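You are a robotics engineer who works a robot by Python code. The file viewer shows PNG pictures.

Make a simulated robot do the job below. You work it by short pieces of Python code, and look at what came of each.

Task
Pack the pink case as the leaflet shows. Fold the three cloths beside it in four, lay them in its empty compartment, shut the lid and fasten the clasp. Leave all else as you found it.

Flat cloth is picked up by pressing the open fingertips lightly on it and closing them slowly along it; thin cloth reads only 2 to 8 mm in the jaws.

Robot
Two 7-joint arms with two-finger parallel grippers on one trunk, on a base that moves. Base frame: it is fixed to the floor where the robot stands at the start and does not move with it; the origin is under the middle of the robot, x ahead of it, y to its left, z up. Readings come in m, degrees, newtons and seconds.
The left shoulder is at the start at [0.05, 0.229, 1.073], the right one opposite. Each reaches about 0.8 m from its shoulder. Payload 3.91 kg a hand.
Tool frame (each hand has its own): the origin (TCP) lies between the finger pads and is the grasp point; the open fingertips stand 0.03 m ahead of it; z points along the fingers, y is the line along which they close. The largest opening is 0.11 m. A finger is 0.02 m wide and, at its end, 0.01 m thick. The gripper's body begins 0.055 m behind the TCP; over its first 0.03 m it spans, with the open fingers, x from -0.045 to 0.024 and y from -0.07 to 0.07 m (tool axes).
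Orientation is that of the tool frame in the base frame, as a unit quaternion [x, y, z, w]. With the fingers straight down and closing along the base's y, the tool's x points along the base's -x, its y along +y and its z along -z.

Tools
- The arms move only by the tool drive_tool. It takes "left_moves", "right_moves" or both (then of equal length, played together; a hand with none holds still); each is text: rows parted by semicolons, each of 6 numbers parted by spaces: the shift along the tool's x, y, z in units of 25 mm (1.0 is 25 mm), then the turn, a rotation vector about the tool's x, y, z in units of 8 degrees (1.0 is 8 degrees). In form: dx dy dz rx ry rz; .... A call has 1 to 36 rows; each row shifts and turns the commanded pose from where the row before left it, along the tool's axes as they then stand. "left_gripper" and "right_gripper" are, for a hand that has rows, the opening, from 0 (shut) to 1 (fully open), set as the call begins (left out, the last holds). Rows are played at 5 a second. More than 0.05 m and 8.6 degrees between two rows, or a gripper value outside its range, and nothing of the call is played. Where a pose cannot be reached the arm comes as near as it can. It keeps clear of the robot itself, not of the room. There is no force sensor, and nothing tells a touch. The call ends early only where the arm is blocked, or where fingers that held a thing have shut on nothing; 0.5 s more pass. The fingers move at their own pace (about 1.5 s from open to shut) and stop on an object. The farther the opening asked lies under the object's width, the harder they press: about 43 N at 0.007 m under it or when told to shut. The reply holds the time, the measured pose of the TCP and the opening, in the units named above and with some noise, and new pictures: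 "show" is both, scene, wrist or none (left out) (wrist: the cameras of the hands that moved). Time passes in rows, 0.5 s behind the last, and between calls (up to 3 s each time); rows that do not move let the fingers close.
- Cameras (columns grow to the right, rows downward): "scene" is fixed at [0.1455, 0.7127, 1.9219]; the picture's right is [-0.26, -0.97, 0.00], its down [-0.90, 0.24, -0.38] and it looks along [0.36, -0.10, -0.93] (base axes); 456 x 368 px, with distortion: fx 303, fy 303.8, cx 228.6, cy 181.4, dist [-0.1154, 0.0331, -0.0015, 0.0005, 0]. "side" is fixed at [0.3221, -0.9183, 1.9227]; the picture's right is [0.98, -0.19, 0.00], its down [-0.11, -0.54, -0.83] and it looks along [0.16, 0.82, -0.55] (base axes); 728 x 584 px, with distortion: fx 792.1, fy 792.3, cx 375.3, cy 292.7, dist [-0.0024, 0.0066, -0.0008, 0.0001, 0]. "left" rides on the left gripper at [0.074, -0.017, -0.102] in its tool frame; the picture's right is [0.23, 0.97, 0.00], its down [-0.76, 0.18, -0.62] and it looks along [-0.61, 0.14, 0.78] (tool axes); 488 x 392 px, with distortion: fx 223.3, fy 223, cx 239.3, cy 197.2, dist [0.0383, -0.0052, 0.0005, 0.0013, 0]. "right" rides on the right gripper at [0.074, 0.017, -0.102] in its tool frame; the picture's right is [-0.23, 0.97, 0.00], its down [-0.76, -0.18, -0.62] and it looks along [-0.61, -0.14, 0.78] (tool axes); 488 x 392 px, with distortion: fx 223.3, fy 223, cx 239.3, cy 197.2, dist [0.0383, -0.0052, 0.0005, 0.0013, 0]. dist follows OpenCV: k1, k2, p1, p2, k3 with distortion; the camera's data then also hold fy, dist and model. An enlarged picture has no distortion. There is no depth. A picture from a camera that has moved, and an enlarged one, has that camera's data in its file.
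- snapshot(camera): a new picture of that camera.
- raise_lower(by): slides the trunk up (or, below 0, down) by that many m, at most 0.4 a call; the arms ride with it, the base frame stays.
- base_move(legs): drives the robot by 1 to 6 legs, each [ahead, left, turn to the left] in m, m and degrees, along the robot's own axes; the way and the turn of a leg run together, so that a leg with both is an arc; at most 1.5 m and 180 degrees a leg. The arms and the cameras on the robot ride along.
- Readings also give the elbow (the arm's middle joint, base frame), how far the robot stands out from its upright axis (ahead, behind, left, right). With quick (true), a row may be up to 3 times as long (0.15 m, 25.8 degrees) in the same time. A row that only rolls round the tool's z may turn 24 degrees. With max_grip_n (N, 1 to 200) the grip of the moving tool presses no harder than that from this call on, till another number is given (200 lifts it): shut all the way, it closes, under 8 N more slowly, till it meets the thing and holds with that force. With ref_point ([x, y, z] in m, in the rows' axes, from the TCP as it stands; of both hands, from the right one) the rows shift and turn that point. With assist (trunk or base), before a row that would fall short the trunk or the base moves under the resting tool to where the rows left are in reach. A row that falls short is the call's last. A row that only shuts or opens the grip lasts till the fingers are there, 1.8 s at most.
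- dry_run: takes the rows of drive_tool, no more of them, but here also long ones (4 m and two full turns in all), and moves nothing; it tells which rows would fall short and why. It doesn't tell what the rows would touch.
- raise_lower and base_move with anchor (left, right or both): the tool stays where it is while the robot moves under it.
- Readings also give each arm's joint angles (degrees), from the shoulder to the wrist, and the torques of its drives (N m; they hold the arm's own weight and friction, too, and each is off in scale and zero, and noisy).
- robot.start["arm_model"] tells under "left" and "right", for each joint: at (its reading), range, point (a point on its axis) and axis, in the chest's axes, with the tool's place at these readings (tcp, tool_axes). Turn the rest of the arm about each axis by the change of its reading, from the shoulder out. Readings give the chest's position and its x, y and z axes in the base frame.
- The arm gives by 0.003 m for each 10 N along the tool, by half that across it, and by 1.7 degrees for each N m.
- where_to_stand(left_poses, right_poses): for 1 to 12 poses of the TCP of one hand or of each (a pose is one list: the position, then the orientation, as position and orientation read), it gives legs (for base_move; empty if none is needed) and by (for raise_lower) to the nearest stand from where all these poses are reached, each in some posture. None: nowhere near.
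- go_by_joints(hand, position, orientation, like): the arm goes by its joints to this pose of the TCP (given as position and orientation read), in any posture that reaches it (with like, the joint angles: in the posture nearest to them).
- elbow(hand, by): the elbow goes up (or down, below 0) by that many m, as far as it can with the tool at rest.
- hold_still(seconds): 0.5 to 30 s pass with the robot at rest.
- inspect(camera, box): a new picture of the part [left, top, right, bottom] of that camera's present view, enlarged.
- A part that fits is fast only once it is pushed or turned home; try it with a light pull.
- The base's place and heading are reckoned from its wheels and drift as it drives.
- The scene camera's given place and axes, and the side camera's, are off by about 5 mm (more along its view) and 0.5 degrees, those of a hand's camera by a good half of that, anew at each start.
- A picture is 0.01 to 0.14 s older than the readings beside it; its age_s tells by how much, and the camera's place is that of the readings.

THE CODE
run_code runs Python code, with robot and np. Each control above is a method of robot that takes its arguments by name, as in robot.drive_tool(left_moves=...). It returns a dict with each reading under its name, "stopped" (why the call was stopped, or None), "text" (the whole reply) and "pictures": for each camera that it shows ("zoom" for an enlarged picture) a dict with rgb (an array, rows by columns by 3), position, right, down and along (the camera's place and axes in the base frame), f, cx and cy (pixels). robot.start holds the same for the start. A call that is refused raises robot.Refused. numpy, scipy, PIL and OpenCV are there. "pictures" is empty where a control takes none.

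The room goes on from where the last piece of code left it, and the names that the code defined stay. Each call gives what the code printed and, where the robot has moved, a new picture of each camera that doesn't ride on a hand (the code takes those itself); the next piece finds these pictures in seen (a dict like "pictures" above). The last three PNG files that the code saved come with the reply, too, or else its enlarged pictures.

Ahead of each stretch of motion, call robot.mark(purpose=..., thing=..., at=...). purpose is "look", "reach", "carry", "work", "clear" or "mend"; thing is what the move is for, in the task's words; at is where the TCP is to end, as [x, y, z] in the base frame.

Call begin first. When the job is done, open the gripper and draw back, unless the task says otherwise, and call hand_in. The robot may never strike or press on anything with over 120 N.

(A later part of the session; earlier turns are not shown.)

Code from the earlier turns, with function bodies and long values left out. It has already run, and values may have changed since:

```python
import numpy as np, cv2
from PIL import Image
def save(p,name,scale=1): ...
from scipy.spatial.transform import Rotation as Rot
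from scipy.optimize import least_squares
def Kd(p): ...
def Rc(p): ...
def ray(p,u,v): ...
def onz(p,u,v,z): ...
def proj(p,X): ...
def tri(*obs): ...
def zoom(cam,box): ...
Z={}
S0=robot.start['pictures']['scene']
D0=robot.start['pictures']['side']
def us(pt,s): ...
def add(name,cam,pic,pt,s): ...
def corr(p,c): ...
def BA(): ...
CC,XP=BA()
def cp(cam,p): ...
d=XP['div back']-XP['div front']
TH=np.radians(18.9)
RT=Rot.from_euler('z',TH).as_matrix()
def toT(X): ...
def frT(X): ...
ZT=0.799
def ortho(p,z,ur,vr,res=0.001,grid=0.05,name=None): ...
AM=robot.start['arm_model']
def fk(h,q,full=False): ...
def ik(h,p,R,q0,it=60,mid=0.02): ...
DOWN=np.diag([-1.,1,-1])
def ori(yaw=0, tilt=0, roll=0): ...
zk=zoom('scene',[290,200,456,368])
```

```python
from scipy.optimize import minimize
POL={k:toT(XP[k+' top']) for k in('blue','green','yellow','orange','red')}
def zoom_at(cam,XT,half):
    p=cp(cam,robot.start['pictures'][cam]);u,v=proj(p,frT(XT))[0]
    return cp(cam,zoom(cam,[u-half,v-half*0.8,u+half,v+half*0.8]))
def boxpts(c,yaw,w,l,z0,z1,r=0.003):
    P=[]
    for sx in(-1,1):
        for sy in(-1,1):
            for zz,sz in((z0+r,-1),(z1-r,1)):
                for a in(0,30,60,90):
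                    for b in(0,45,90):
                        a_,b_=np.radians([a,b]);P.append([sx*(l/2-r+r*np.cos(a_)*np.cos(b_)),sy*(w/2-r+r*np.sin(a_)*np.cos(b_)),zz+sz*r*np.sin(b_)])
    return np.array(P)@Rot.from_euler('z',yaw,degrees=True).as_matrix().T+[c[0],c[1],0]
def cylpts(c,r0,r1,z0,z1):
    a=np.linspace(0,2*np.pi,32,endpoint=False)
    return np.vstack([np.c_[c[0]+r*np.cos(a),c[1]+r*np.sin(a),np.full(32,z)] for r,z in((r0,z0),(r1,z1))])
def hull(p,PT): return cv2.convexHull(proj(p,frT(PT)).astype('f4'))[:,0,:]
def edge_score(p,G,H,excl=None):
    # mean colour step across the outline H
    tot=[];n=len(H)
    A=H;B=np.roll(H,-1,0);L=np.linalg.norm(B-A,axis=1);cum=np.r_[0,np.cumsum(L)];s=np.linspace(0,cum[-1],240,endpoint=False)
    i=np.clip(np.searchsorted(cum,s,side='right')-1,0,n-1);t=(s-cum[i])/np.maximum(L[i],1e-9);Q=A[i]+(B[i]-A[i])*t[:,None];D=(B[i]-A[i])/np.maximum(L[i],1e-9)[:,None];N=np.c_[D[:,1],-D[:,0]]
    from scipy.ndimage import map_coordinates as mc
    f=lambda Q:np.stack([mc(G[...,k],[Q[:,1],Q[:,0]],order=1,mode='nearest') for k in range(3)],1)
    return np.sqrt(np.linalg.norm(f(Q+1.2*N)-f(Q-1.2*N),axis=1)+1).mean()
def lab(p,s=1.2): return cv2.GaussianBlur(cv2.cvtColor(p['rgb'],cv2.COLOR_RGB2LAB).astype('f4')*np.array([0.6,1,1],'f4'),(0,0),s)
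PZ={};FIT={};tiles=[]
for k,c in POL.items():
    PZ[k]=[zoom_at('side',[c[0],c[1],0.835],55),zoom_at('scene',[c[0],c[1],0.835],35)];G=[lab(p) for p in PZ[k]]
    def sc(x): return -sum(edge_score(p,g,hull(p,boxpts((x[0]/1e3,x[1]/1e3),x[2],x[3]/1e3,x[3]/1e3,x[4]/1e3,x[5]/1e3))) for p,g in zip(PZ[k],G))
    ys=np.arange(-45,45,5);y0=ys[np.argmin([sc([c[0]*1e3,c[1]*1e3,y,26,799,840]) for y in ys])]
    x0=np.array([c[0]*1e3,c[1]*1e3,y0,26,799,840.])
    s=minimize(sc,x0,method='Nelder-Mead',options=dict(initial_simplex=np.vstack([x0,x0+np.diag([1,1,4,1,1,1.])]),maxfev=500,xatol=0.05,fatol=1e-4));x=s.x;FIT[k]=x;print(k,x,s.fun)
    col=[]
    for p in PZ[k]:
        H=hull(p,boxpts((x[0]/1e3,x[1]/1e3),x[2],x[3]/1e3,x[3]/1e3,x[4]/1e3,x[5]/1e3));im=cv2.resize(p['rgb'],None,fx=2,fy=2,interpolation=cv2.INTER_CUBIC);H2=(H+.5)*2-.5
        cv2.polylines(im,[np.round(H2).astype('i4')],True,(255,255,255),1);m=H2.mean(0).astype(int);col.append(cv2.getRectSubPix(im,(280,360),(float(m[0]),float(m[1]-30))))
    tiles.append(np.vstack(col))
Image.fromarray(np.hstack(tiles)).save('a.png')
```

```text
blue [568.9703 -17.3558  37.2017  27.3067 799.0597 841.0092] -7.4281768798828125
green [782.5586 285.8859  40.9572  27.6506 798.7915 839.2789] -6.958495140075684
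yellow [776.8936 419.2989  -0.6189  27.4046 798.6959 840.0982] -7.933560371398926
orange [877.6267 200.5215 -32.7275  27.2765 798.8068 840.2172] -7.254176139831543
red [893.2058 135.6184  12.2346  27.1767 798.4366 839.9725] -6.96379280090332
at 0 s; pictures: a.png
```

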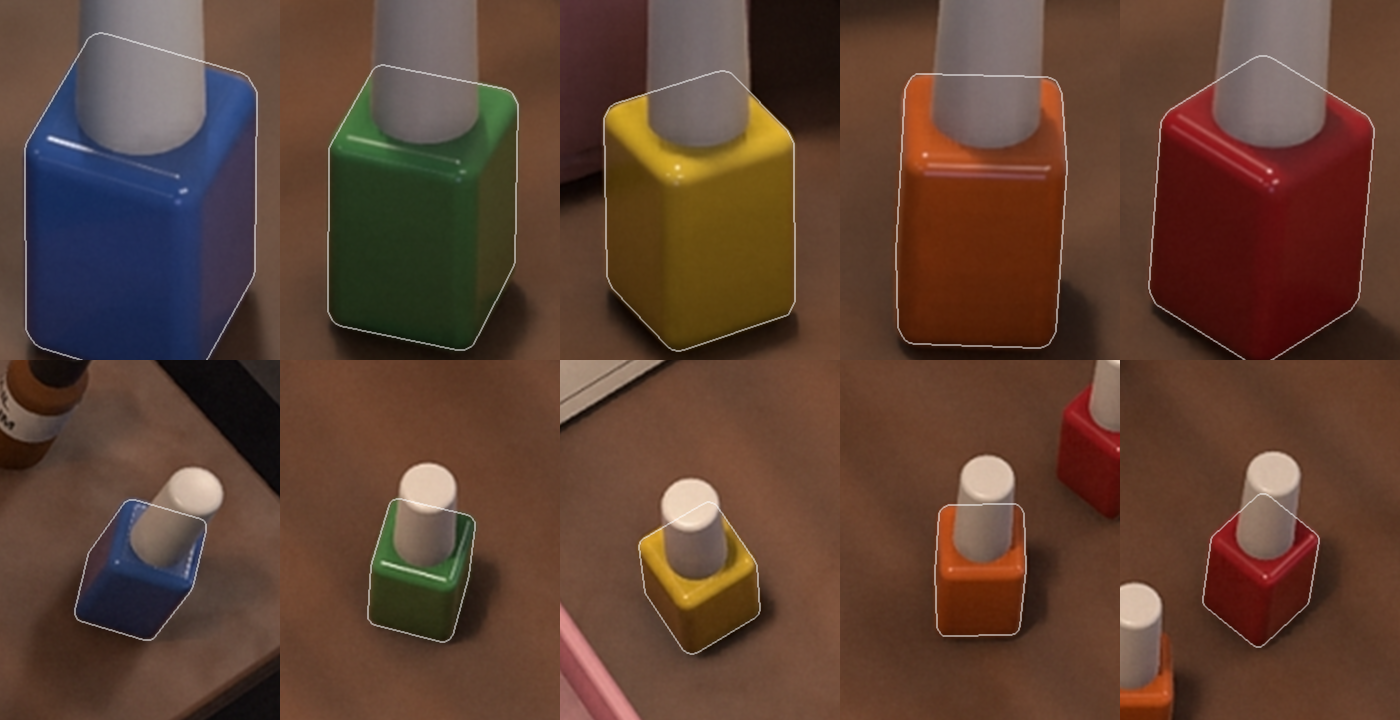

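```python
ITEM={k:(np.array([FIT[k][0]/1e3,FIT[k][1]/1e3]),FIT[k][2]) for k in FIT}
ITEM['brown']=(toT(XP['brown top'])[:2],None);ITEM['purple']=(toT(XP['purple top'])[:2],None);ITEM['jar']=(toT(XP['jar top'])[:2],None)
ITEM['buffer']=(np.array([0.6088,0.095]),20.5)
SLOT={'red':(0.774,0.819),'orange':(0.774,0.7776),'yellow':(0.774,0.7364),'green':(0.774,0.695),'blue':(0.774,0.654),'jar':(0.7043,0.805),'purple':(0.7043,0.7346),'brown':(0.7043,0.6708),'buffer':(0.637,0.7378)}
def to_chest(st,p,R):
    Rb=Rot.from_euler('z',st[2],degrees=True).as_matrix();return Rb.T@(np.array(p)-[st[0],st[1],st[3]]),Rb.T@R
SEED={'left':[AM['left']['at'],[110,12,78,98,68,-103+0,89],[60,40,30,90,60,-60,0],[70,20,50,70,60,60,60]],'right':[AM['right']['at'],[60,40,-30,90,-60,60,0],[17,106,14,105,-106,88,-11]]}
def margin(h,q):
    lim=np.array(AM[h]['range']);return np.minimum(q-lim[:,0],lim[:,1]-q)
def reach(h,st,p,R):
    pc,Rc_=to_chest(st,p,R);best=None
    for s in SEED[h]:
        q,e,a=ik(h,pc,Rc_,s,it=45)
        x,_,P,A=fk(h,q,True)
        m=margin(h,q).min() if e<1e-3 and a<1 else -e*1000-a
        if best is None or m>best[0]: best=(m,q,P)
    return best
import time;t0=time.time()
for h,st in(('left',(0.30,0.20,-15,1.0725)),('left',(0.28,0.18,-25,1.0725)),('right',(0.29,0.50,25,1.0725)),('right',(0.31,0.55,10,1.0725))):
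    print(h,st)
    for n,p,R in [('blue',[0.569,-0.017,0.87],ori(-52.8,25)),('green',[0.783,0.286,0.87],ori(-49,25)),('green2',[0.783,0.286,0.87],ori(41,25)),('yellow',[0.777,0.42,0.87],ori(0,25)),('orange',[0.878,0.2,0.87],ori(-33,25)),('red',[0.893,0.136,0.87],ori(12,25)),('purple',[1.015,0.128,0.865],ori(-20,35)),('brown',[0.634,-0.025,0.86],ori(-40,25)),('redslot',[0.774,0.819,0.875],ori(0,25)),('blueslot',[0.774,0.654,0.875],ori(0,25)),('buf',[0.609,0.095,0.84],ori(20.5,0)),('bufslot',[0.637,0.738,0.84],ori(90,0)),('buf-',[0.609,0.095,0.84],ori(-159.5,0)),('bufslot-',[0.637,0.738,0.84],ori(-90,0))]:
        m,q,P=reach(h,st,p,R);print('  ',n,round(m),np.round(q),'elb',P[3].round(2),'wr',P[5].round(2))
print(time.time()-t0)
```

```text
left (0.3, 0.2, -15, 1.0725)
   blue 10 [  59.   -6.  -75.  111.   41. -105.   61.] elb [ 0.32  0.18 -0.15] wr [ 0.25 -0.09 -0.03]
   green 13 [-46. 134.  29. 122.  87. -32.  34.] elb [0.22 0.45 0.14] wr [ 0.38  0.25 -0.03]
   green2 -3 [  71.   41.  -73.  115.   57. -113.  121.] elb [ 0.29  0.42 -0.08] wr [ 0.4   0.14 -0.03]
   yellow 13 [ 22.  68. -21. 131.  55. -93.  58.] elb [ 0.11  0.51 -0.11] wr [ 0.33  0.32 -0.03]
   orange 15 [  48.   21.  -33.   96.   37. -100.   19.] elb [ 0.28  0.33 -0.18] wr [ 0.48  0.17 -0.03]
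   red 5 [  53.   -1.  -33.   78.    5. -110.   55.] elb [ 0.31  0.21 -0.18] wr [ 0.52  0.06 -0.03]
   purple 25 [ 61.   2. -29.  54.  17. -76.  18.] elb [ 0.33  0.23 -0.13] wr [ 0.6   0.12 -0.05]
   brown 5 [  47.  -10.  -63.  101.   23. -110.   51.] elb [ 0.28  0.16 -0.2 ] wr [ 0.31 -0.1  -0.04]
   redslot 37 [ 48. 110. -72.  77. 118. -48. -23.] elb [-0.01  0.53  0.06] wr [ 0.22  0.7  -0.03]
   blueslot 32 [ 35. 115. -59. 111.  94. -40.  20.] elb [-0.01  0.52  0.1 ] wr [ 0.26  0.54 -0.03]
   buf 2 [  59.    9.  -70.  112.   65. -113.  128.] elb [ 0.32  0.26 -0.15] wr [ 0.33 -0.02 -0.04]
   bufslot 23 [ 30. 124. -72. 105. 116. -51.  81.] elb [-0.02  0.5   0.14] wr [ 0.19  0.61 -0.04]
   buf- 2 [  59.    9.  -70.  112.   65. -113.  -52.] elb [ 0.32  0.26 -0.15] wr [ 0.33 -0.02 -0.04]
   bufslot- 38 [ 95.  20. 100. 105.  88.  77. -19.] elb [0.33 0.35 0.02] wr [ 0.19  0.61 -0.04]
left (0.28, 0.18, -25, 1.0725)
   blue 2 [  51.    5.  -66.  121.   36. -113.   59.] elb [ 0.3   0.24 -0.19] wr [ 0.27 -0.02 -0.03]
   green 17 [ 19.  70. -17. 127.  70. -80.  17.] elb [ 0.1   0.52 -0.1 ] wr [ 0.34  0.34 -0.03]
   green2 8 [-46. 139.  29. 122.  84. -67. 135.] elb [0.24 0.42 0.15] wr [ 0.38  0.24 -0.03]
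   yellow 11 [ 23. 108. -39. 133.  67. -57.  70.] elb [0.03 0.53 0.08] wr [ 0.28  0.39 -0.03]
   orange 14 [  39.   34.  -21.  104.   41. -101.   19.] elb [ 0.23  0.4  -0.19] wr [ 0.45  0.28 -0.03]
   red 2 [  48.   14.  -27.   89.   11. -113.   56.] elb [ 0.29  0.3  -0.19] wr [ 0.51  0.17 -0.03]
   purple 34 [ 54.  16. -21.  66.  19. -81.  17.] elb [ 0.3   0.31 -0.16] wr [ 0.58  0.25 -0.05]
   brown 2 [  48.    4.  -59.  112.   28. -113.   56.] elb [ 0.29  0.24 -0.2 ] wr [ 0.33 -0.02 -0.04]
   redslot 35 [102.  52.  97.  68. 102.  80.  82.] elb [0.22 0.48 0.03] wr [ 0.1   0.75 -0.03]
   blueslot 29 [ 96.  20.  97. 107. 112.  86.  76.] elb [0.33 0.35 0.02] wr [ 0.17  0.6  -0.03]
   buf 2 [  57.   24.  -65.  122.   68. -113.  132.] elb [ 0.3   0.34 -0.15] wr [ 0.33  0.06 -0.04]
   bufslot 17 [ 39. 130. -90.  98. 123. -49.  70.] elb [-0.07  0.48  0.14] wr [ 0.09  0.66 -0.04]
   buf- 2 [  57.   24.  -65.  122.   68. -113.  -48.] elb [ 0.3   0.34 -0.15] wr [ 0.33  0.06 -0.04]
   bufslot- 39 [ 98.  38.  99.  98.  85.  76. -20.] elb [0.28 0.44 0.03] wr [ 0.09  0.66 -0.04]
right (0.29, 0.5, 25, 1.0725)
   blue 7 [ -43.   17.   91.  133. -134.  108. -152.] elb [-0.15 -0.34 -0.21] wr [ 0.02 -0.51 -0.03]
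   green 16 [  97.   81. -103.  128. -115.   97.  -59.] elb [ 0.12 -0.53  0.  ] wr [ 0.33 -0.33 -0.03]
   green2 3 [  83.  103.  -90.  128.  -98.   59. -169.] elb [ 0.   -0.54  0.01] wr [ 0.28 -0.42 -0.03]
   yellow 12 [  92.   67.  -99.  132. -119.   85.  -88.] elb [ 0.19 -0.51  0.  ] wr [ 0.33 -0.24 -0.03]
   orange 35 [  92.   89.  -98.  109. -117.   80.  -98.] elb [ 0.08 -0.54 -0.  ] wr [ 0.36 -0.45 -0.03]
   red 5 [  34.  104.  -51.   98.  -87.   48. -167.] elb [ 0.03 -0.53  0.06] wr [ 0.31 -0.57 -0.03]
   purple 44 [  88.   79.  -97.   76. -115.   57. -128.] elb [ 0.13 -0.53 -0.01] wr [ 0.42 -0.57 -0.05]
   brown 11 [ -39.   25.   84.  124. -134.  104. -160.] elb [-0.12 -0.38 -0.21] wr [ 0.06 -0.55 -0.04]
   redslot 10 [  87.  -13.  -90.   50. -118.   88.  -91.] elb [ 0.35 -0.14 -0.02] wr [ 0.5   0.12 -0.03]
   blueslot 30 [  97.   19. -103.   98. -109.   85.  -74.] elb [ 0.35 -0.31  0.03] wr [ 0.43 -0.03 -0.03]
   buf -12 [  70.  138.  -94.  132.  -91.   68. -170.] elb [-0.16 -0.45  0.07] wr [ 0.12 -0.5  -0.04]
   bufslot 10 [  87.    3.  -94.   86.  -93.   85. -162.] elb [ 0.36 -0.23 -0.02] wr [ 0.42  0.07 -0.04]
   buf- 8 [ 80. 139. -97. 132. -93.  75.  -2.] elb [-0.17 -0.45  0.03] wr [ 0.12 -0.5  -0.04]
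   bufslot- 25 [  96.    2. -105.   86.  -83.   76.   18.] elb [ 0.36 -0.22  0.03] wr [ 0.42  0.07 -0.04]
right (0.31, 0.55, 10, 1.0725)
   blue 9 [  54.  138.  -86.  126. -107.   44. -113.] elb [-0.12 -0.45  0.13] wr [ 0.12 -0.53 -0.03]
   green 22 [  96.   66. -103.  122. -115.   93.  -65.] elb [ 0.19 -0.51  0.01] wr [ 0.38 -0.27 -0.03]
   green2 -6 [  78.   86.  -83.  120.  -95.   61. -170.] elb [ 0.09 -0.54 -0.01] wr [ 0.35 -0.38 -0.03]
   yellow 18 [  92.   55.  -98.  126. -118.   81.  -95.] elb [ 0.24 -0.47  0.  ] wr [ 0.36 -0.2  -0.03]
   orange 38 [  90.   71.  -96.  100. -115.   77. -104.] elb [ 0.17 -0.52 -0.  ] wr [ 0.44 -0.39 -0.03]
   red -4 [  82.   80.  -86.   88.  -94.   61. -170.] elb [ 0.12 -0.53 -0.01] wr [ 0.42 -0.51 -0.03]
   purple 34 [  85.   59.  -93.   62. -112.   55. -138.] elb [ 0.23 -0.48 -0.02] wr [ 0.53 -0.48 -0.05]
   brown 19 [  96.  128. -100.  117. -113.   68. -137.] elb [-0.12 -0.49 -0.02] wr [ 0.17 -0.56 -0.04]
   redslot -33 [  89.  -21.  -95.   51. -113.   84.  -93.] elb [ 0.33 -0.1  -0.01] wr [ 0.44  0.18 -0.03]
   blueslot 32 [  97.    9. -102.   96. -109.   82.  -79.] elb [ 0.36 -0.26  0.03] wr [ 0.4   0.04 -0.03]
   buf -14 [  70.  118.  -87.  124.  -90.   73. -170.] elb [-0.07 -0.51  0.05] wr [ 0.22 -0.5  -0.04]
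   bufslot 6 [  87.   -7.  -95.   87.  -92.   85. -166.] elb [ 0.35 -0.17 -0.02] wr [ 0.35  0.13 -0.04]
   buf- 20 [ 25. 126. -62. 124. -76.  48.  -8.] elb [-0.01 -0.49  0.15] wr [ 0.22 -0.5  -0.04]
   bufslot- 16 [  80.   -7.  -88.   87. -100.   92.   13.] elb [ 0.35 -0.17 -0.05] wr [ 0.35  0.13 -0.04]
1.1744349002838135
at 0 s; pictures: none, as the robot has not moved
```

```python
SEED['left']=[AM['left']['at'],[60,40,-60,90,70,-90,0],[80,30,-80,90,80,-90,40]]
SEED['right']=[[60,40,-60,90,70,-90,0],[17,106,-14,105,106,-88,11]]
for h,st in(('left',(0.29,0.20,-18.9,1.17)),('left',(0.31,0.20,-18.9,1.20)),('left',(0.31,0.16,-12,1.18))):
    print(h,st)
    for n,p,R in [('blue',[0.569,-0.017,0.875],ori(-52.8,20)),('green',[0.783,0.286,0.875],ori(-49,20)),('green2',[0.783,0.286,0.875],ori(41,20)),('yellow',[0.777,0.42,0.875],ori(0,20)),('orange',[0.878,0.2,0.875],ori(-33,20)),('red',[0.893,0.136,0.875],ori(12,20)),('purple',[1.005,0.133,0.875],ori(-25,35)),('purple up',[0.98,0.14,0.97],ori(-25,35)),('brown',[0.634,-0.025,0.86],ori(-40,20)),('redslot',[0.774,0.819,0.88],ori(0,20)),('blueslot',[0.774,0.654,0.88],ori(0,20)),('buf',[0.609,0.095,0.84],ori(20.5,0)),('bufslot',[0.637,0.738,0.84],ori(90,0))]:
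        m,q,P=reach(h,st,p,R);print('  ',n,round(m),np.round(q),'elb',P[3].round(2),'wr',P[5].round(2))
r=robot.dry_run(left_moves="-1 0 0 0 0 0; -1 -1 0 0 0 0");print(r)
```

```text
left (0.29, 0.2, -18.9, 1.17)
   blue 24 [ 70.   1. -96. 105.  50. -83.  73.] elb [ 0.34  0.22 -0.11] wr [ 0.28 -0.08 -0.12]
   green 27 [ 64.  64. -82. 117.  64. -63.  26.] elb [ 0.19  0.5  -0.06] wr [ 0.38  0.27 -0.12]
   green2 19 [ 68.  48. -85. 111.  55. -96. 124.] elb [ 0.26  0.44 -0.08] wr [ 0.41  0.18 -0.12]
   yellow 20 [ 61.  81. -84. 124.  54. -66.  70.] elb [ 0.11  0.53 -0.03] wr [ 0.33  0.34 -0.12]
   orange 47 [ 70.  41. -82.  90.  63. -68.  38.] elb [ 0.28  0.42 -0.08] wr [ 0.49  0.21 -0.12]
   red 33 [ 74.  21. -85.  73.  56. -82.  85.] elb [ 0.33  0.32 -0.08] wr [ 0.54  0.1  -0.12]
   purple 45 [ 71.  22. -80.  55.  55. -52.  35.] elb [ 0.33  0.32 -0.09] wr [ 0.59  0.18 -0.14]
   purple up 51 [ 78.  29. -78.  72.  57. -64.  40.] elb [ 0.33  0.36 -0.05] wr [ 0.56  0.18 -0.04]
   brown 25 [ 70.   2. -94.  95.  50. -82.  75.] elb [ 0.34  0.22 -0.11] wr [ 0.34 -0.08 -0.13]
   redslot 43 [  71.  104. -101.   69.  116.  -46.  -26.] elb [-0.    0.53  0.01] wr [ 0.2   0.72 -0.11]
   blueslot 40 [ 61. 107. -90. 104.  83. -42.  21.] elb [-0.01  0.53  0.03] wr [ 0.25  0.57 -0.11]
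   buf 23 [ 62.  18. -88. 108.  63. -92. 129.] elb [ 0.32  0.3  -0.14] wr [ 0.34  0.   -0.14]
   bufslot 33 [ 29. 114. -86.  98. 115. -36.  81.] elb [-0.    0.52  0.1 ] wr [ 0.15  0.62 -0.14]
left (0.31, 0.2, -18.9, 1.2)
   blue 23 [ 66.  -0. -99. 104.  45. -83.  75.] elb [ 0.33  0.21 -0.13] wr [ 0.26 -0.09 -0.15]
   green 26 [ 61.  64. -85. 118.  58. -60.  30.] elb [ 0.19  0.5  -0.07] wr [ 0.36  0.27 -0.15]
   green2 21 [ 64.  47. -86. 113.  51. -94. 127.] elb [ 0.25  0.44 -0.1 ] wr [ 0.39  0.18 -0.15]
   yellow 19 [ 57.  81. -86. 125.  48. -63.  75.] elb [ 0.11  0.53 -0.04] wr [ 0.31  0.34 -0.15]
   orange 49 [ 67.  42. -84.  93.  59. -66.  41.] elb [ 0.28  0.42 -0.1 ] wr [ 0.47  0.2  -0.15]
   red 34 [ 70.  22. -86.  75.  53. -81.  88.] elb [ 0.33  0.32 -0.1 ] wr [ 0.52  0.09 -0.15]
   purple 46 [ 68.  23. -81.  59.  51. -50.  40.] elb [ 0.32  0.33 -0.11] wr [ 0.57  0.17 -0.17]
   purple up 52 [ 75.  31. -80.  77.  53. -63.  45.] elb [ 0.32  0.37 -0.07] wr [ 0.54  0.17 -0.07]
   brown 24 [ 66.   1. -97.  95.  46. -81.  77.] elb [ 0.33  0.21 -0.13] wr [ 0.32 -0.08 -0.16]
   redslot 39 [  71.  104. -108.   70.  120.  -39.  -29.] elb [-0.01  0.53  0.01] wr [ 0.18  0.71 -0.14]
   blueslot 39 [ 27. 108. -72. 105.  84. -25.  27.] elb [0.02 0.53 0.07] wr [ 0.23  0.56 -0.14]
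   buf 25 [ 58.  16. -91. 108.  58. -90. 131.] elb [ 0.31  0.3  -0.16] wr [ 0.32 -0.   -0.17]
   bufslot 35 [ 27. 112. -90.  98. 115. -30.  80.] elb [0.01 0.52 0.09] wr [ 0.14  0.61 -0.17]
left (0.31, 0.16, -12, 1.18)
   blue 23 [ 68.  -0. -98. 110.  47. -84.  72.] elb [ 0.34  0.21 -0.12] wr [ 0.24 -0.08 -0.13]
   green 28 [ 63.  61. -83. 116.  65. -62.  20.] elb [ 0.2   0.49 -0.07] wr [ 0.38  0.26 -0.13]
   green2 21 [ 67.  46. -86. 112.  53. -94. 120.] elb [ 0.26  0.44 -0.09] wr [ 0.4   0.17 -0.13]
   yellow 23 [ 61.  78. -84. 121.  54. -64.  64.] elb [ 0.12  0.53 -0.04] wr [ 0.34  0.34 -0.13]
   orange 48 [ 69.  38. -83.  91.  62. -67.  34.] elb [ 0.29  0.4  -0.09] wr [ 0.49  0.18 -0.13]
   red 34 [ 73.  19. -86.  75.  55. -81.  83.] elb [ 0.34  0.31 -0.09] wr [ 0.52  0.07 -0.13]
   purple 41 [ 70.  18. -81.  56.  54. -51.  32.] elb [ 0.33  0.31 -0.1 ] wr [ 0.58  0.14 -0.15]
   purple up 49 [ 77.  26. -79.  73.  57. -63.  38.] elb [ 0.33  0.35 -0.06] wr [ 0.55  0.14 -0.05]
   brown 24 [ 68.   1. -97. 100.  47. -82.  75.] elb [ 0.34  0.21 -0.12] wr [ 0.3  -0.08 -0.14]
   redslot 44 [ 66.  93. -96.  59. 120. -48. -33.] elb [ 0.05  0.54 -0.  ] wr [ 0.25  0.73 -0.12]
   blueslot 46 [ 60. 100. -88.  98.  86. -43.  13.] elb [0.02 0.54 0.02] wr [ 0.29  0.57 -0.12]
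   buf 23 [ 60.  17. -91. 112.  60. -92. 127.] elb [ 0.31  0.3  -0.15] wr [ 0.31 -0.   -0.15]
   bufslot 40 [ 57. 107. -98.  91. 101. -51.  81.] elb [-0.01  0.53  0.04] wr [ 0.2   0.63 -0.15]
{'stopped': None, 'text': 'every row is in reach', 'every row is in reach': '', 'pictures': {}}
at 0 s; pictures: scene, side
```

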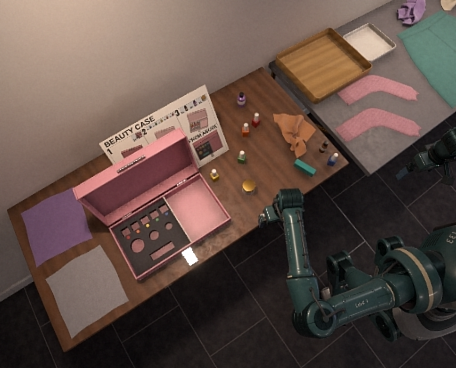

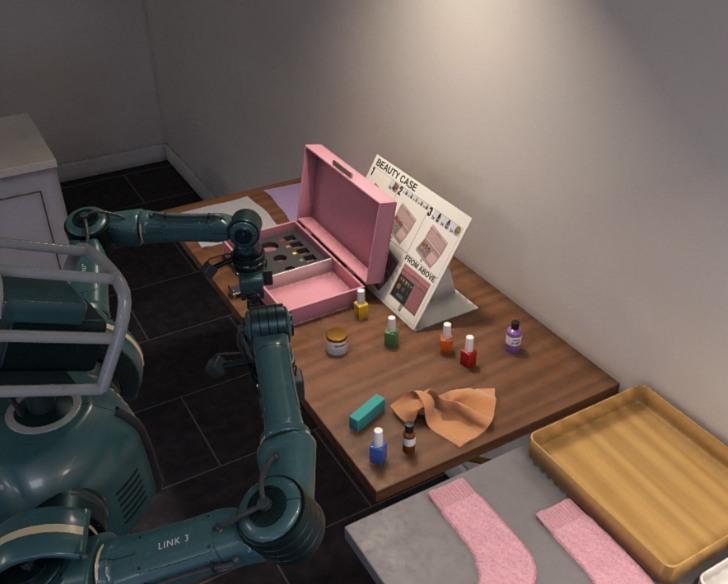

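```python
from scipy.spatial.transform import Slerp
LAST={'r':robot.start};CMD={}
def meas(h,r=None):
    r=r or LAST['r'];return toT(r[h+'_position']),RT.T@Rot.from_quat(r[h+'_orientation']).as_matrix()
def sync(h=None):
    for k in([h] if h else['left','right']): CMD[k]=meas(k)
sync()
def dense(p0,R0,wps):
    # wps: (p,R,speed m/s,blend radius); returns dense poses and their times
    P=[np.array(p0,float)]+[np.array(w[0],float) for w in wps];Rs=[R0]
    for w in wps: Rs.append(Rs[-1] if w[1] is None else w[1])
    n=len(wps);L=[np.linalg.norm(P[i+1]-P[i]) for i in range(n)]
    bl=[0]+[min(wps[i][3] if len(wps[i])>3 else 0,0.5*L[i] if i>0 else L[i]*0.9,0.5*L[i+1] if i+1<n-1 else L[i+1]*0.9) for i in range(n-1)]+[0]
    sl=Slerp(np.arange(n+1),Rot.from_matrix(np.array(Rs)));pts=[];par=[]
    for i in range(n):
        a=bl[i]/L[i] if L[i]>1e-9 else 0;b=1-(bl[i+1]/L[i] if L[i]>1e-9 else 0)
        for t in np.linspace(a,max(a,b),30): pts.append(P[i]+(P[i+1]-P[i])*t);par.append(i+t)
        if bl[i+1]>0:
            c=bl[i+1]/L[i+1];A=P[i]+(P[i+1]-P[i])*b;C=P[i+1]+(P[i+2]-P[i+1])*c
            for t in np.linspace(0,1,20)[1:-1]:
                pts.append((1-t)**2*A+2*t*(1-t)*P[i+1]+t*t*C);par.append((1-t)**2*(i+b)+2*t*(1-t)*(i+1)+t*t*(i+1+c))
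    pts=np.array(pts);par=np.clip(par,0,n);RR=sl(par)
    d=np.linalg.norm(np.diff(pts,axis=0),axis=1);a=np.degrees((RR[:-1].inv()*RR[1:]).magnitude())
    v=np.array([wps[min(int(x),n-1)][2] for x in (par[1:]+par[:-1])/2])
    dt=np.maximum(d/v,a/36.)+1e-7;T=np.r_[0,np.cumsum(dt)]
    return pts,par,sl,T
def sample(D,N,ease=True):
    pts,par,sl,T=D;w=np.ones(N)
    if ease and N>=4: w[0]=0.6;w[-1]=0.5
    t=np.cumsum(w)/w.sum()*T[-1]
    return [(np.array([np.interp(x,T,pts[:,k]) for k in range(3)]),sl(np.interp(x,T,par)).as_matrix()) for x in t]
def rows_of(p,R,poses):
    out=[]
    for q,Q in poses:
        out.append(np.r_[R.T@(q-p)/0.025,np.degrees(Rot.from_matrix(R.T@Q).as_rotvec())/8]);p,R=q,Q
    return out
def txt(rows): return '; '.join(' '.join('%.4f'%x for x in r) for r in rows)
def report(r,hs=('left','right')):
    for h in hs:
        p,R=meas(h,r);e=p-CMD[h][0];a=np.degrees(Rot.from_matrix(R@CMD[h][1].T).as_rotvec())
        print(h,'p',p,'err mm',(e*1e3).round(1),'deg',a.round(1),'w',r[h+'_grip_width'],'q',np.round(r[h+'_joint angles']),'elb',toT(r[h+'_elbow']).round(2))
    print('t',r['t'],'stopped',r['stopped'],'chest z',r['chest position'][2])
def play(poses,grip={},show=None,dry=False,**kw):
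    rows={h:rows_of(*CMD[h],poses[h]) for h in poses};N=len(next(iter(rows.values())))
    if dry:
        r=robot.dry_run(**{h+'_moves':txt(rows[h][:36]) for h in rows});print(N,r['text']);return r
    for i in range(0,N,36):
        a={h+'_moves':txt(rows[h][i:i+36]) for h in rows}
        if i==0: a.update({h+'_gripper':float(np.clip(g/0.11,0,1)) for h,g in grip.items()})
        if show and i+36>=N: a['show']=show
        r=robot.drive_tool(**a,**kw);LAST['r']=r
        for h in rows: CMD[h]=poses[h][min(i+36,N)-1]
        if r['stopped']: print('STOPPED',r['text']);break
    report(r,tuple(rows));return r
def go(left=None,right=None,grip={},hold=0,**kw):
    W={h:w for h,w in(('left',left),('right',right)) if w};D={h:dense(*CMD[h],W[h]) for h in W}
    N=max(1,int(np.ceil(max(d[3][-1] for d in D.values())/0.2-1e-3)));N+=1 if N>=4 else 0
    return play({h:(lambda s:s+[s[-1]]*hold)(sample(D[h],N)) for h in W},grip,**kw)
def jaw(grip,n=1,**kw): return play({h:[CMD[h]]*n for h in grip},grip,**kw)
def mark(purpose,thing,at): robot.mark(purpose=purpose,thing=thing,at=[float(x) for x in frT(at)])
def dry_pose(h,p,R,N=6):
    p0,R0=CMD[h];sl=Slerp([0,1],Rot.from_matrix(np.array([R0,R])))
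    ps=[(p0+(np.array(p)-p0)*t,sl(t).as_matrix()) for t in np.linspace(0,1,N+1)[1:]]
    return robot.dry_run(**{h+'_moves':txt(rows_of(p0,R0,ps))})['text']
sh=np.array([0.28,0.20,0.10])
for n,p,R in [('blue',[0.569,-0.017,0.875],ori(-52.8,20)),('purple',[1.005,0.133,0.875],ori(-25,35)),('red',[0.893,0.136,0.875],ori(12,20)),('redslot',[0.774,0.819,0.88],ori(0,20)),('buf',[0.609,0.095,0.84],ori(20.5,0))]:
    print(n,dry_pose('left',np.array(p)-sh,R))
print(frT([0.28,0.2,0]))
```

```text
blue every row is in reach
purple every row is in reach
red every row is in reach
redslot every row is in reach
buf every row is in reach
[0.2001 0.2799 0.    ]
at 0 s; pictures: scene, side
```

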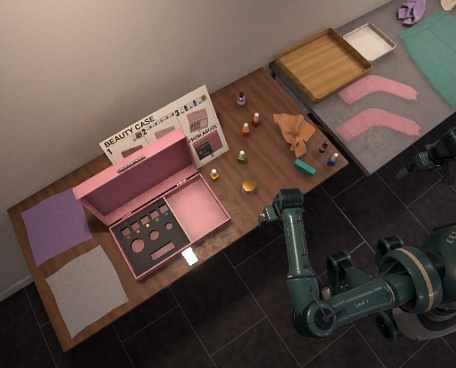

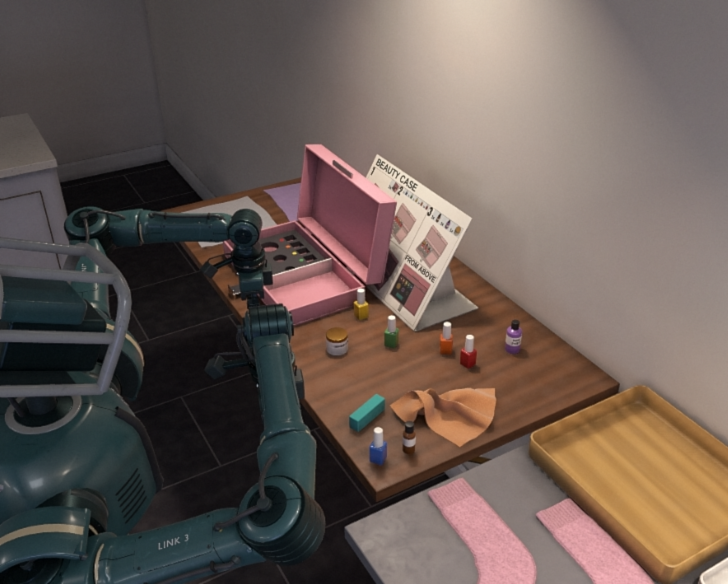

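```python
pp=np.array([0.30,-0.40,0.98]);q,e,a=ik('right',pp-[0,0,1.0725],DOWN,[60,60,-70,110,70,-85,0]);print(q,e,a,fk('right',q,True)[2][3])
robot.mark(purpose='reach',thing='blue nail polish',at=[0.49,0.2,0.93])
r=robot.go_by_joints(hand='right',position=list(pp),orientation=[0,1,0,0],like=[float(x) for x in q]);print(r['text'])
r=robot.raise_lower(by=0.10);print(r['stopped'],r['chest position'],r['left_position'],r['right_position'])
r=robot.base_move(legs=[[0.199,0.28,0]]);print(r['text']);LAST['r']=r;sync()
pl=robot.snapshot(camera='left')['pictures']['left'];save(pl,'a.png',2)
```

```text
[  71.1482   94.2922  -51.4841  124.7909  102.7138 -105.2352   32.6807] 4.2381678243767125e-05 0.015616027496765708 [ 0.0469 -0.5393  0.0143]
t: 5.8
left_position: [0.3413, 0.4901, 0.9673]
left_orientation: [-0.001, 1.0, 0.003, -0.002]
left_grip_width: 0.1099
left_joint angles: [17.0, 106.7, -14.6, 105.8, 106.0, -88.8, 11.1]
left_joint torques: [4.28, 11.47, 6.08, -1.23, 0.02, -0.07, -0.06]
left_elbow: [0.0439, 0.5271, 1.159]
right_position: [0.2994, -0.4005, 0.9797]
right_orientation: [0.001, 1.0, 0.0, 0.003]
right_grip_width: 0.1099
right_joint angles: [73.6, 94.6, -53.8, 125.0, 102.6, -105.0, 32.6]
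right_joint torques: [3.95, 3.53, 5.85, 0.11, 0.05, 0.01, -0.08]
right_elbow: [0.0451, -0.5391, 1.086]
trunk travel left (down, up): [-0.293, 0.21]
robot x, y, heading: [0.0015, 0.0005, -0.1]
stands out: [0.39, 0.3, 0.59, 0.6]
chest position: [-0.0001, -0.0, 1.0727]
chest axes: [[1.0, 0.0, 0.0001], [0.0, 1.0, 0.0], [-0.0001, 0.0, 1.0]]
None [0.0, 0.0001, 1.1723] [0.3416, 0.49, 1.0667] [0.2996, -0.4002, 1.0796]
t: 10.8
left_position: [0.5423, 0.7714, 1.0667]
left_orientation: [0.001, 1.0, 0.003, -0.002]
left_grip_width: 0.1099
left_joint angles: [17.0, 106.8, -14.7, 105.8, 106.0, -88.8, 11.0]
left_joint torques: [4.58, 11.94, 6.17, -0.96, -0.02, -0.04, -0.1]
left_elbow: [0.2452, 0.8101, 1.2591]
right_position: [0.4981, -0.1185, 1.0802]
right_orientation: [0.003, 1.0, 0.001, -0.001]
right_grip_width: 0.1099
right_joint angles: [70.7, 94.2, -51.0, 124.6, 102.9, -105.4, 32.7]
right_joint torques: [4.13, 4.11, 5.84, 0.0, 0.07, -0.08, -0.07]
right_elbow: [0.2449, -0.257, 1.1869]
trunk travel left (down, up): [-0.392, 0.111]
robot x, y, heading: [0.1993, 0.2783, -0.1]
stands out: [0.39, 0.3, 0.59, 0.6]
chest position: [0.1994, 0.2831, 1.1722]
chest axes: [[1.0, -0.0035, -0.0002], [0.0035, 1.0, -0.0003], [0.0002, 0.0002, 1.0]]
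at 11 s; pictures: scene, side, a.png
```

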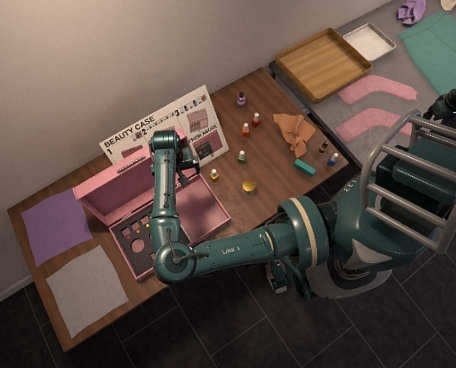

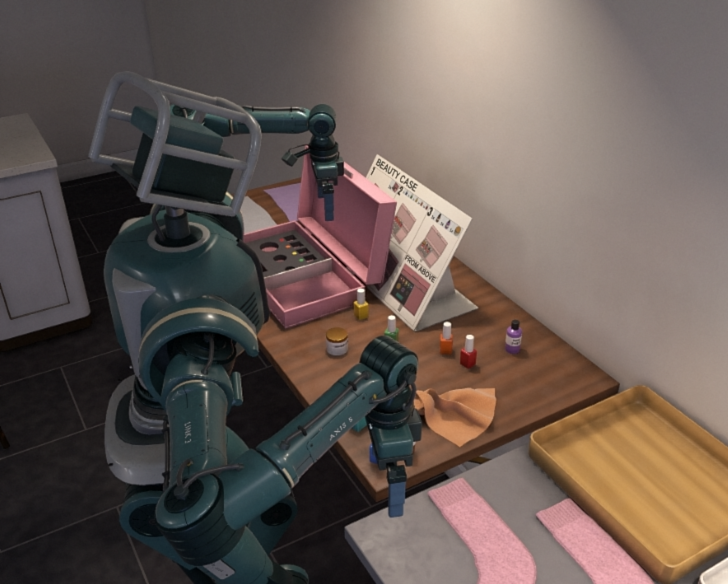

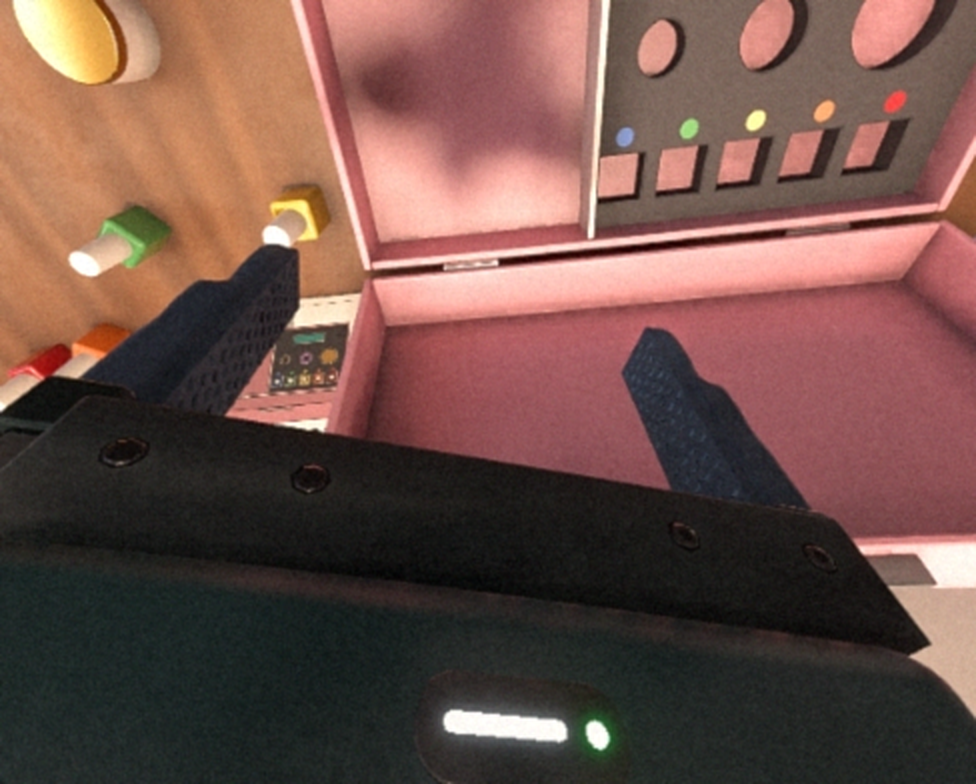

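```python
DOT={k:np.array([0.7488,v,0.825]) for k,v in zip(('red','orange','yellow','green','blue'),(0.8197,0.7783,0.737,0.6957,0.6544))}
W=[(DOT['red'],(895,101)),(DOT['orange'],(825,111)),(DOT['yellow'],(756,120)),(DOT['green'],(689,129)),(DOT['blue'],(625,137)),(toT(XP['div back']),(591,237)),(toT(XP['case BR']),(368,266)),(toT(XP['green top']),(84,262)),(toT(XP['yellow top']),(277,236)),(toT(XP['jar top']),(67,22))]
for X,uv in W: print(X,proj(pl,frT(X))[0]*2+.5-uv)
zf1=zoom('left',[30,110,170,222]);save(zf1,'a.png',2);zf2=zoom('left',[295,150,435,262]);save(zf2,'b.png',2)
zd=zoom('left',[290,0,488,130]);save(zd,'c.png',2)
p,R=meas('left')
def toolpt(h,x,r=None):
    p,R=meas(h,r);return p+R@np.array(x,float)
for z,sy in((zf1,-1),(zf2,1)):
    print([ (proj(z,frT(toolpt('left',[sx*0.01,sy*0.055,0.03])))[0]*2+.5).round() for sx in(1,-1)])
```

```text
[0.7488 0.8197 0.825 ] [-0.5358 -4.567 ]
[0.7488 0.7783 0.825 ] [-1.7428 -4.5749]
[0.7488 0.737  0.825 ] [-1.4265 -4.0469]
[0.7488 0.6957 0.825 ] [-0.9092 -4.0007]
[0.7488 0.6544 0.825 ] [-1.404  -3.4524]
[0.8062 0.6313 0.8453] [-1.8261 -1.8976]
[0.8116 0.4659 0.8484] [-3.1605  1.3363]
[0.7829 0.2859 0.8754] [-4.5569  4.8367]
[0.777  0.42   0.8754] [-3.6765  3.5153]
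[0.6653 0.3334 0.8417] [-7.3255  7.0237]
[array([845., 141.]), array([846., 339.])]
[array([188., 113.]), array([103., 274.])]
at 11 s; pictures: a.png, b.png, c.png
```

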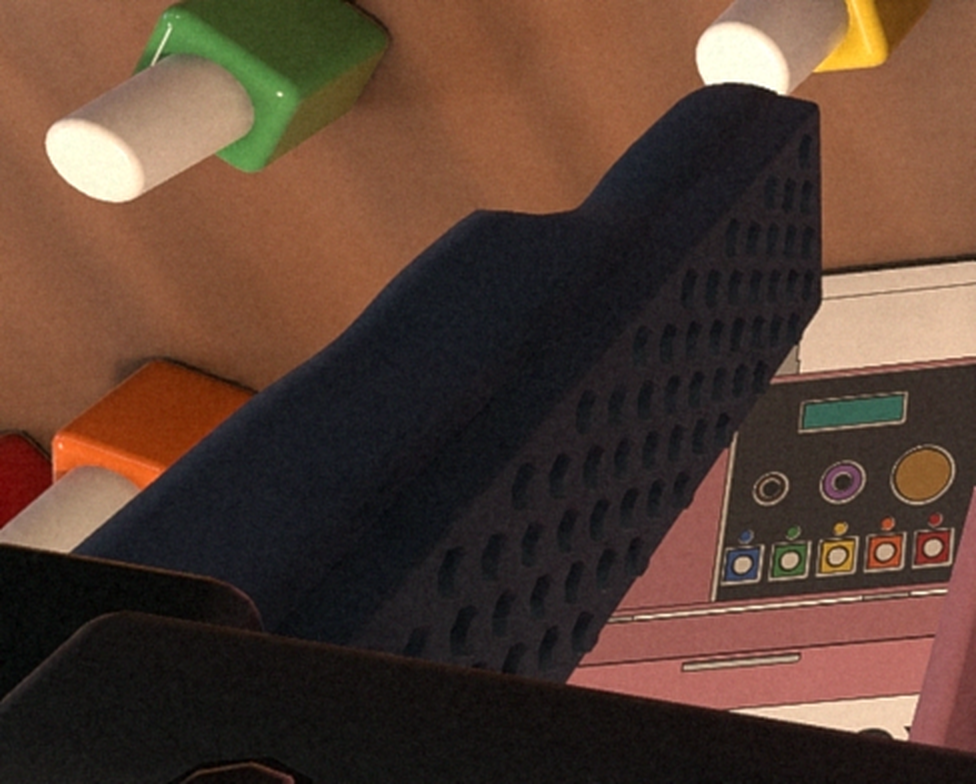

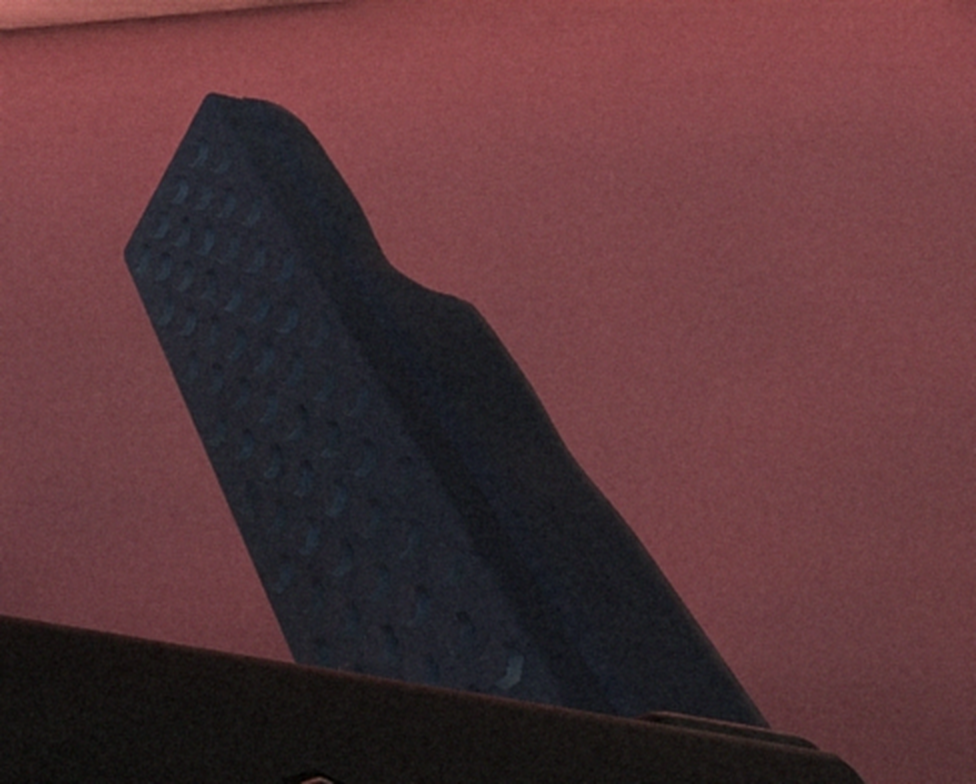

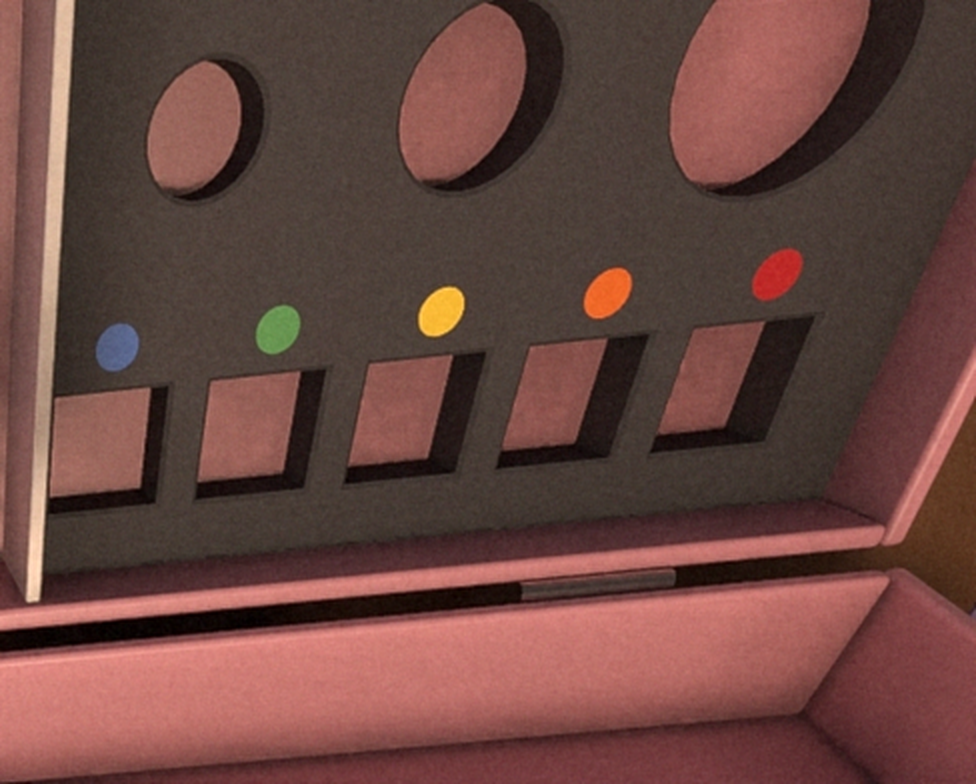

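```python
FO=[(zf1,(1,-1),(819,102)),(zf1,(-1,-1),(822,303)),(zf2,(1,1),(210,93)),(zf2,(-1,1),(125,253))]
def f(x): return np.concatenate([proj(z,frT(toolpt('left',np.array([sx*x[3],sy*0.05495,0.03])+x[:3])))[0]-us(uv,2) for z,(sx,sy),uv in FO])
s=least_squares(f,[0,0,0,0.01]);print(s.x,s.fun)
# step on the finger's back
for z,uv in((zf1,(478,211)),(zf1,(582,207)),(zf1,(700,90)),(zf1,(350,335)),(zf2,(472,305)),(zf2,(388,265)),(zf2,(300,120))):
    o,d=ray(z,*us(uv,2));p,R=meas('left');o=R.T@(toT(o)-p)-s.x[:3];d=R.T@toT(d);print(o+d*(0.01-o[0])/d[0])
def wcorr(p,x,c):
    # shift x[:3] and turn x[3:] (table axes) of a picture's camera about c
    q=dict(p);Q=RT@Rot.from_rotvec(x[3:]).as_matrix()@RT.T;c=frT(c)
    q['position']=c+Q@(np.array(p['position'])-c)+frT(x[:3]);q['right'],q['down'],q['along']=(Q@Rc(p)).T;return q
W2=[(pl,X,us(uv,2)) for X,uv in W[5:]]+[(zd,DOT[k],us(uv,2)) for k,uv in zip(('blue','green','yellow','orange','red'),((117,347),(278,329),(441,311),(608,293),(777,274)))]+[(zf1,toT(XP['green top']),us((95,159),2))]
c0=toT(pl['position'])
def f(x): return np.concatenate([(proj(wcorr(p,x,c0),frT(X))[0]-uv)*223/p['f'] for p,X,uv in W2])
s2=least_squares(f,np.zeros(6),loss='soft_l1',f_scale=0.4);print(s2.x[:3],np.degrees(s2.x[3:]),s2.fun.round(2))
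```

```text
[ 0.0051 -0.001  -0.0039  0.0095] [-0.3047  1.2207 -0.0943  0.6812  0.3474 -1.3368  0.0971 -0.7847]
[ 0.01   -0.0684  0.0011]
[ 0.01   -0.0631  0.0045]
[ 0.01   -0.0632  0.0268]
[ 0.01   -0.0678 -0.0159]
[0.01   0.0679 0.0004]
[0.01   0.062  0.0039]
[0.01   0.0626 0.0267]
[-0.0027 -0.0005  0.0016] [-0.3846 -0.2862  0.586 ] [-0.21 -0.24 -0.29 -0.13  0.05  0.    0.05  0.66  0.03  1.74  0.44 -0.57  0.27 -0.29  0.22 -0.05 -0.09  0.13 -0.16  0.44 -0.32 -0.84]
at 11 s; pictures: none, as the robot has not moved
```

```python
def gpose(c,z,R,dz=0.015): return np.array([c[0],c[1],z])-dz*R[:,2]
def snap(h): return robot.snapshot(camera=h)['pictures'][h]
def hzoom(h,pic,XT,half):
    u,v=proj(pic,frT(XT))[0];u=np.clip(u,half,487-half);v=np.clip(v,half*.8,391-half*.8)
    return zoom(h,[u-half,v-half*0.8,u+half,v+half*0.8])
k='blue';c,yaw=ITEM[k];R=ori(yaw-90,20);g=gpose(c,0.862,R);pre=g-0.045*R[:,2]
mark('reach','blue nail polish',g)
wp=[([0.69,0.25,0.99],ori(-38,12),0.22,0.12),(pre-0.03*R[:,2],R,0.2,0.03),(pre,R,0.1)]
r=go(left=wp,dry=True)
if 'every row' in r['text']:
    r=go(left=wp,grip={'left':0.045})
    pl=snap('left');save(pl,'a.png',2);zb=hzoom('left',pl,[*c,0.84],70);save(zb,'b.png',2)
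```

```text
17 every row is in reach
left p [ 0.557  -0.0012  0.9193] err mm [ 0.5 -0.2  0.9] deg [0.  0.1 0.1] w 0.0451 q [ 74.   3. -92. 111.  55. -88.  74.] elb [0.68 0.3  1.09]
t 16.5 stopped None chest z 1.1717
at 17 s; pictures: scene, side, a.png, b.png
```

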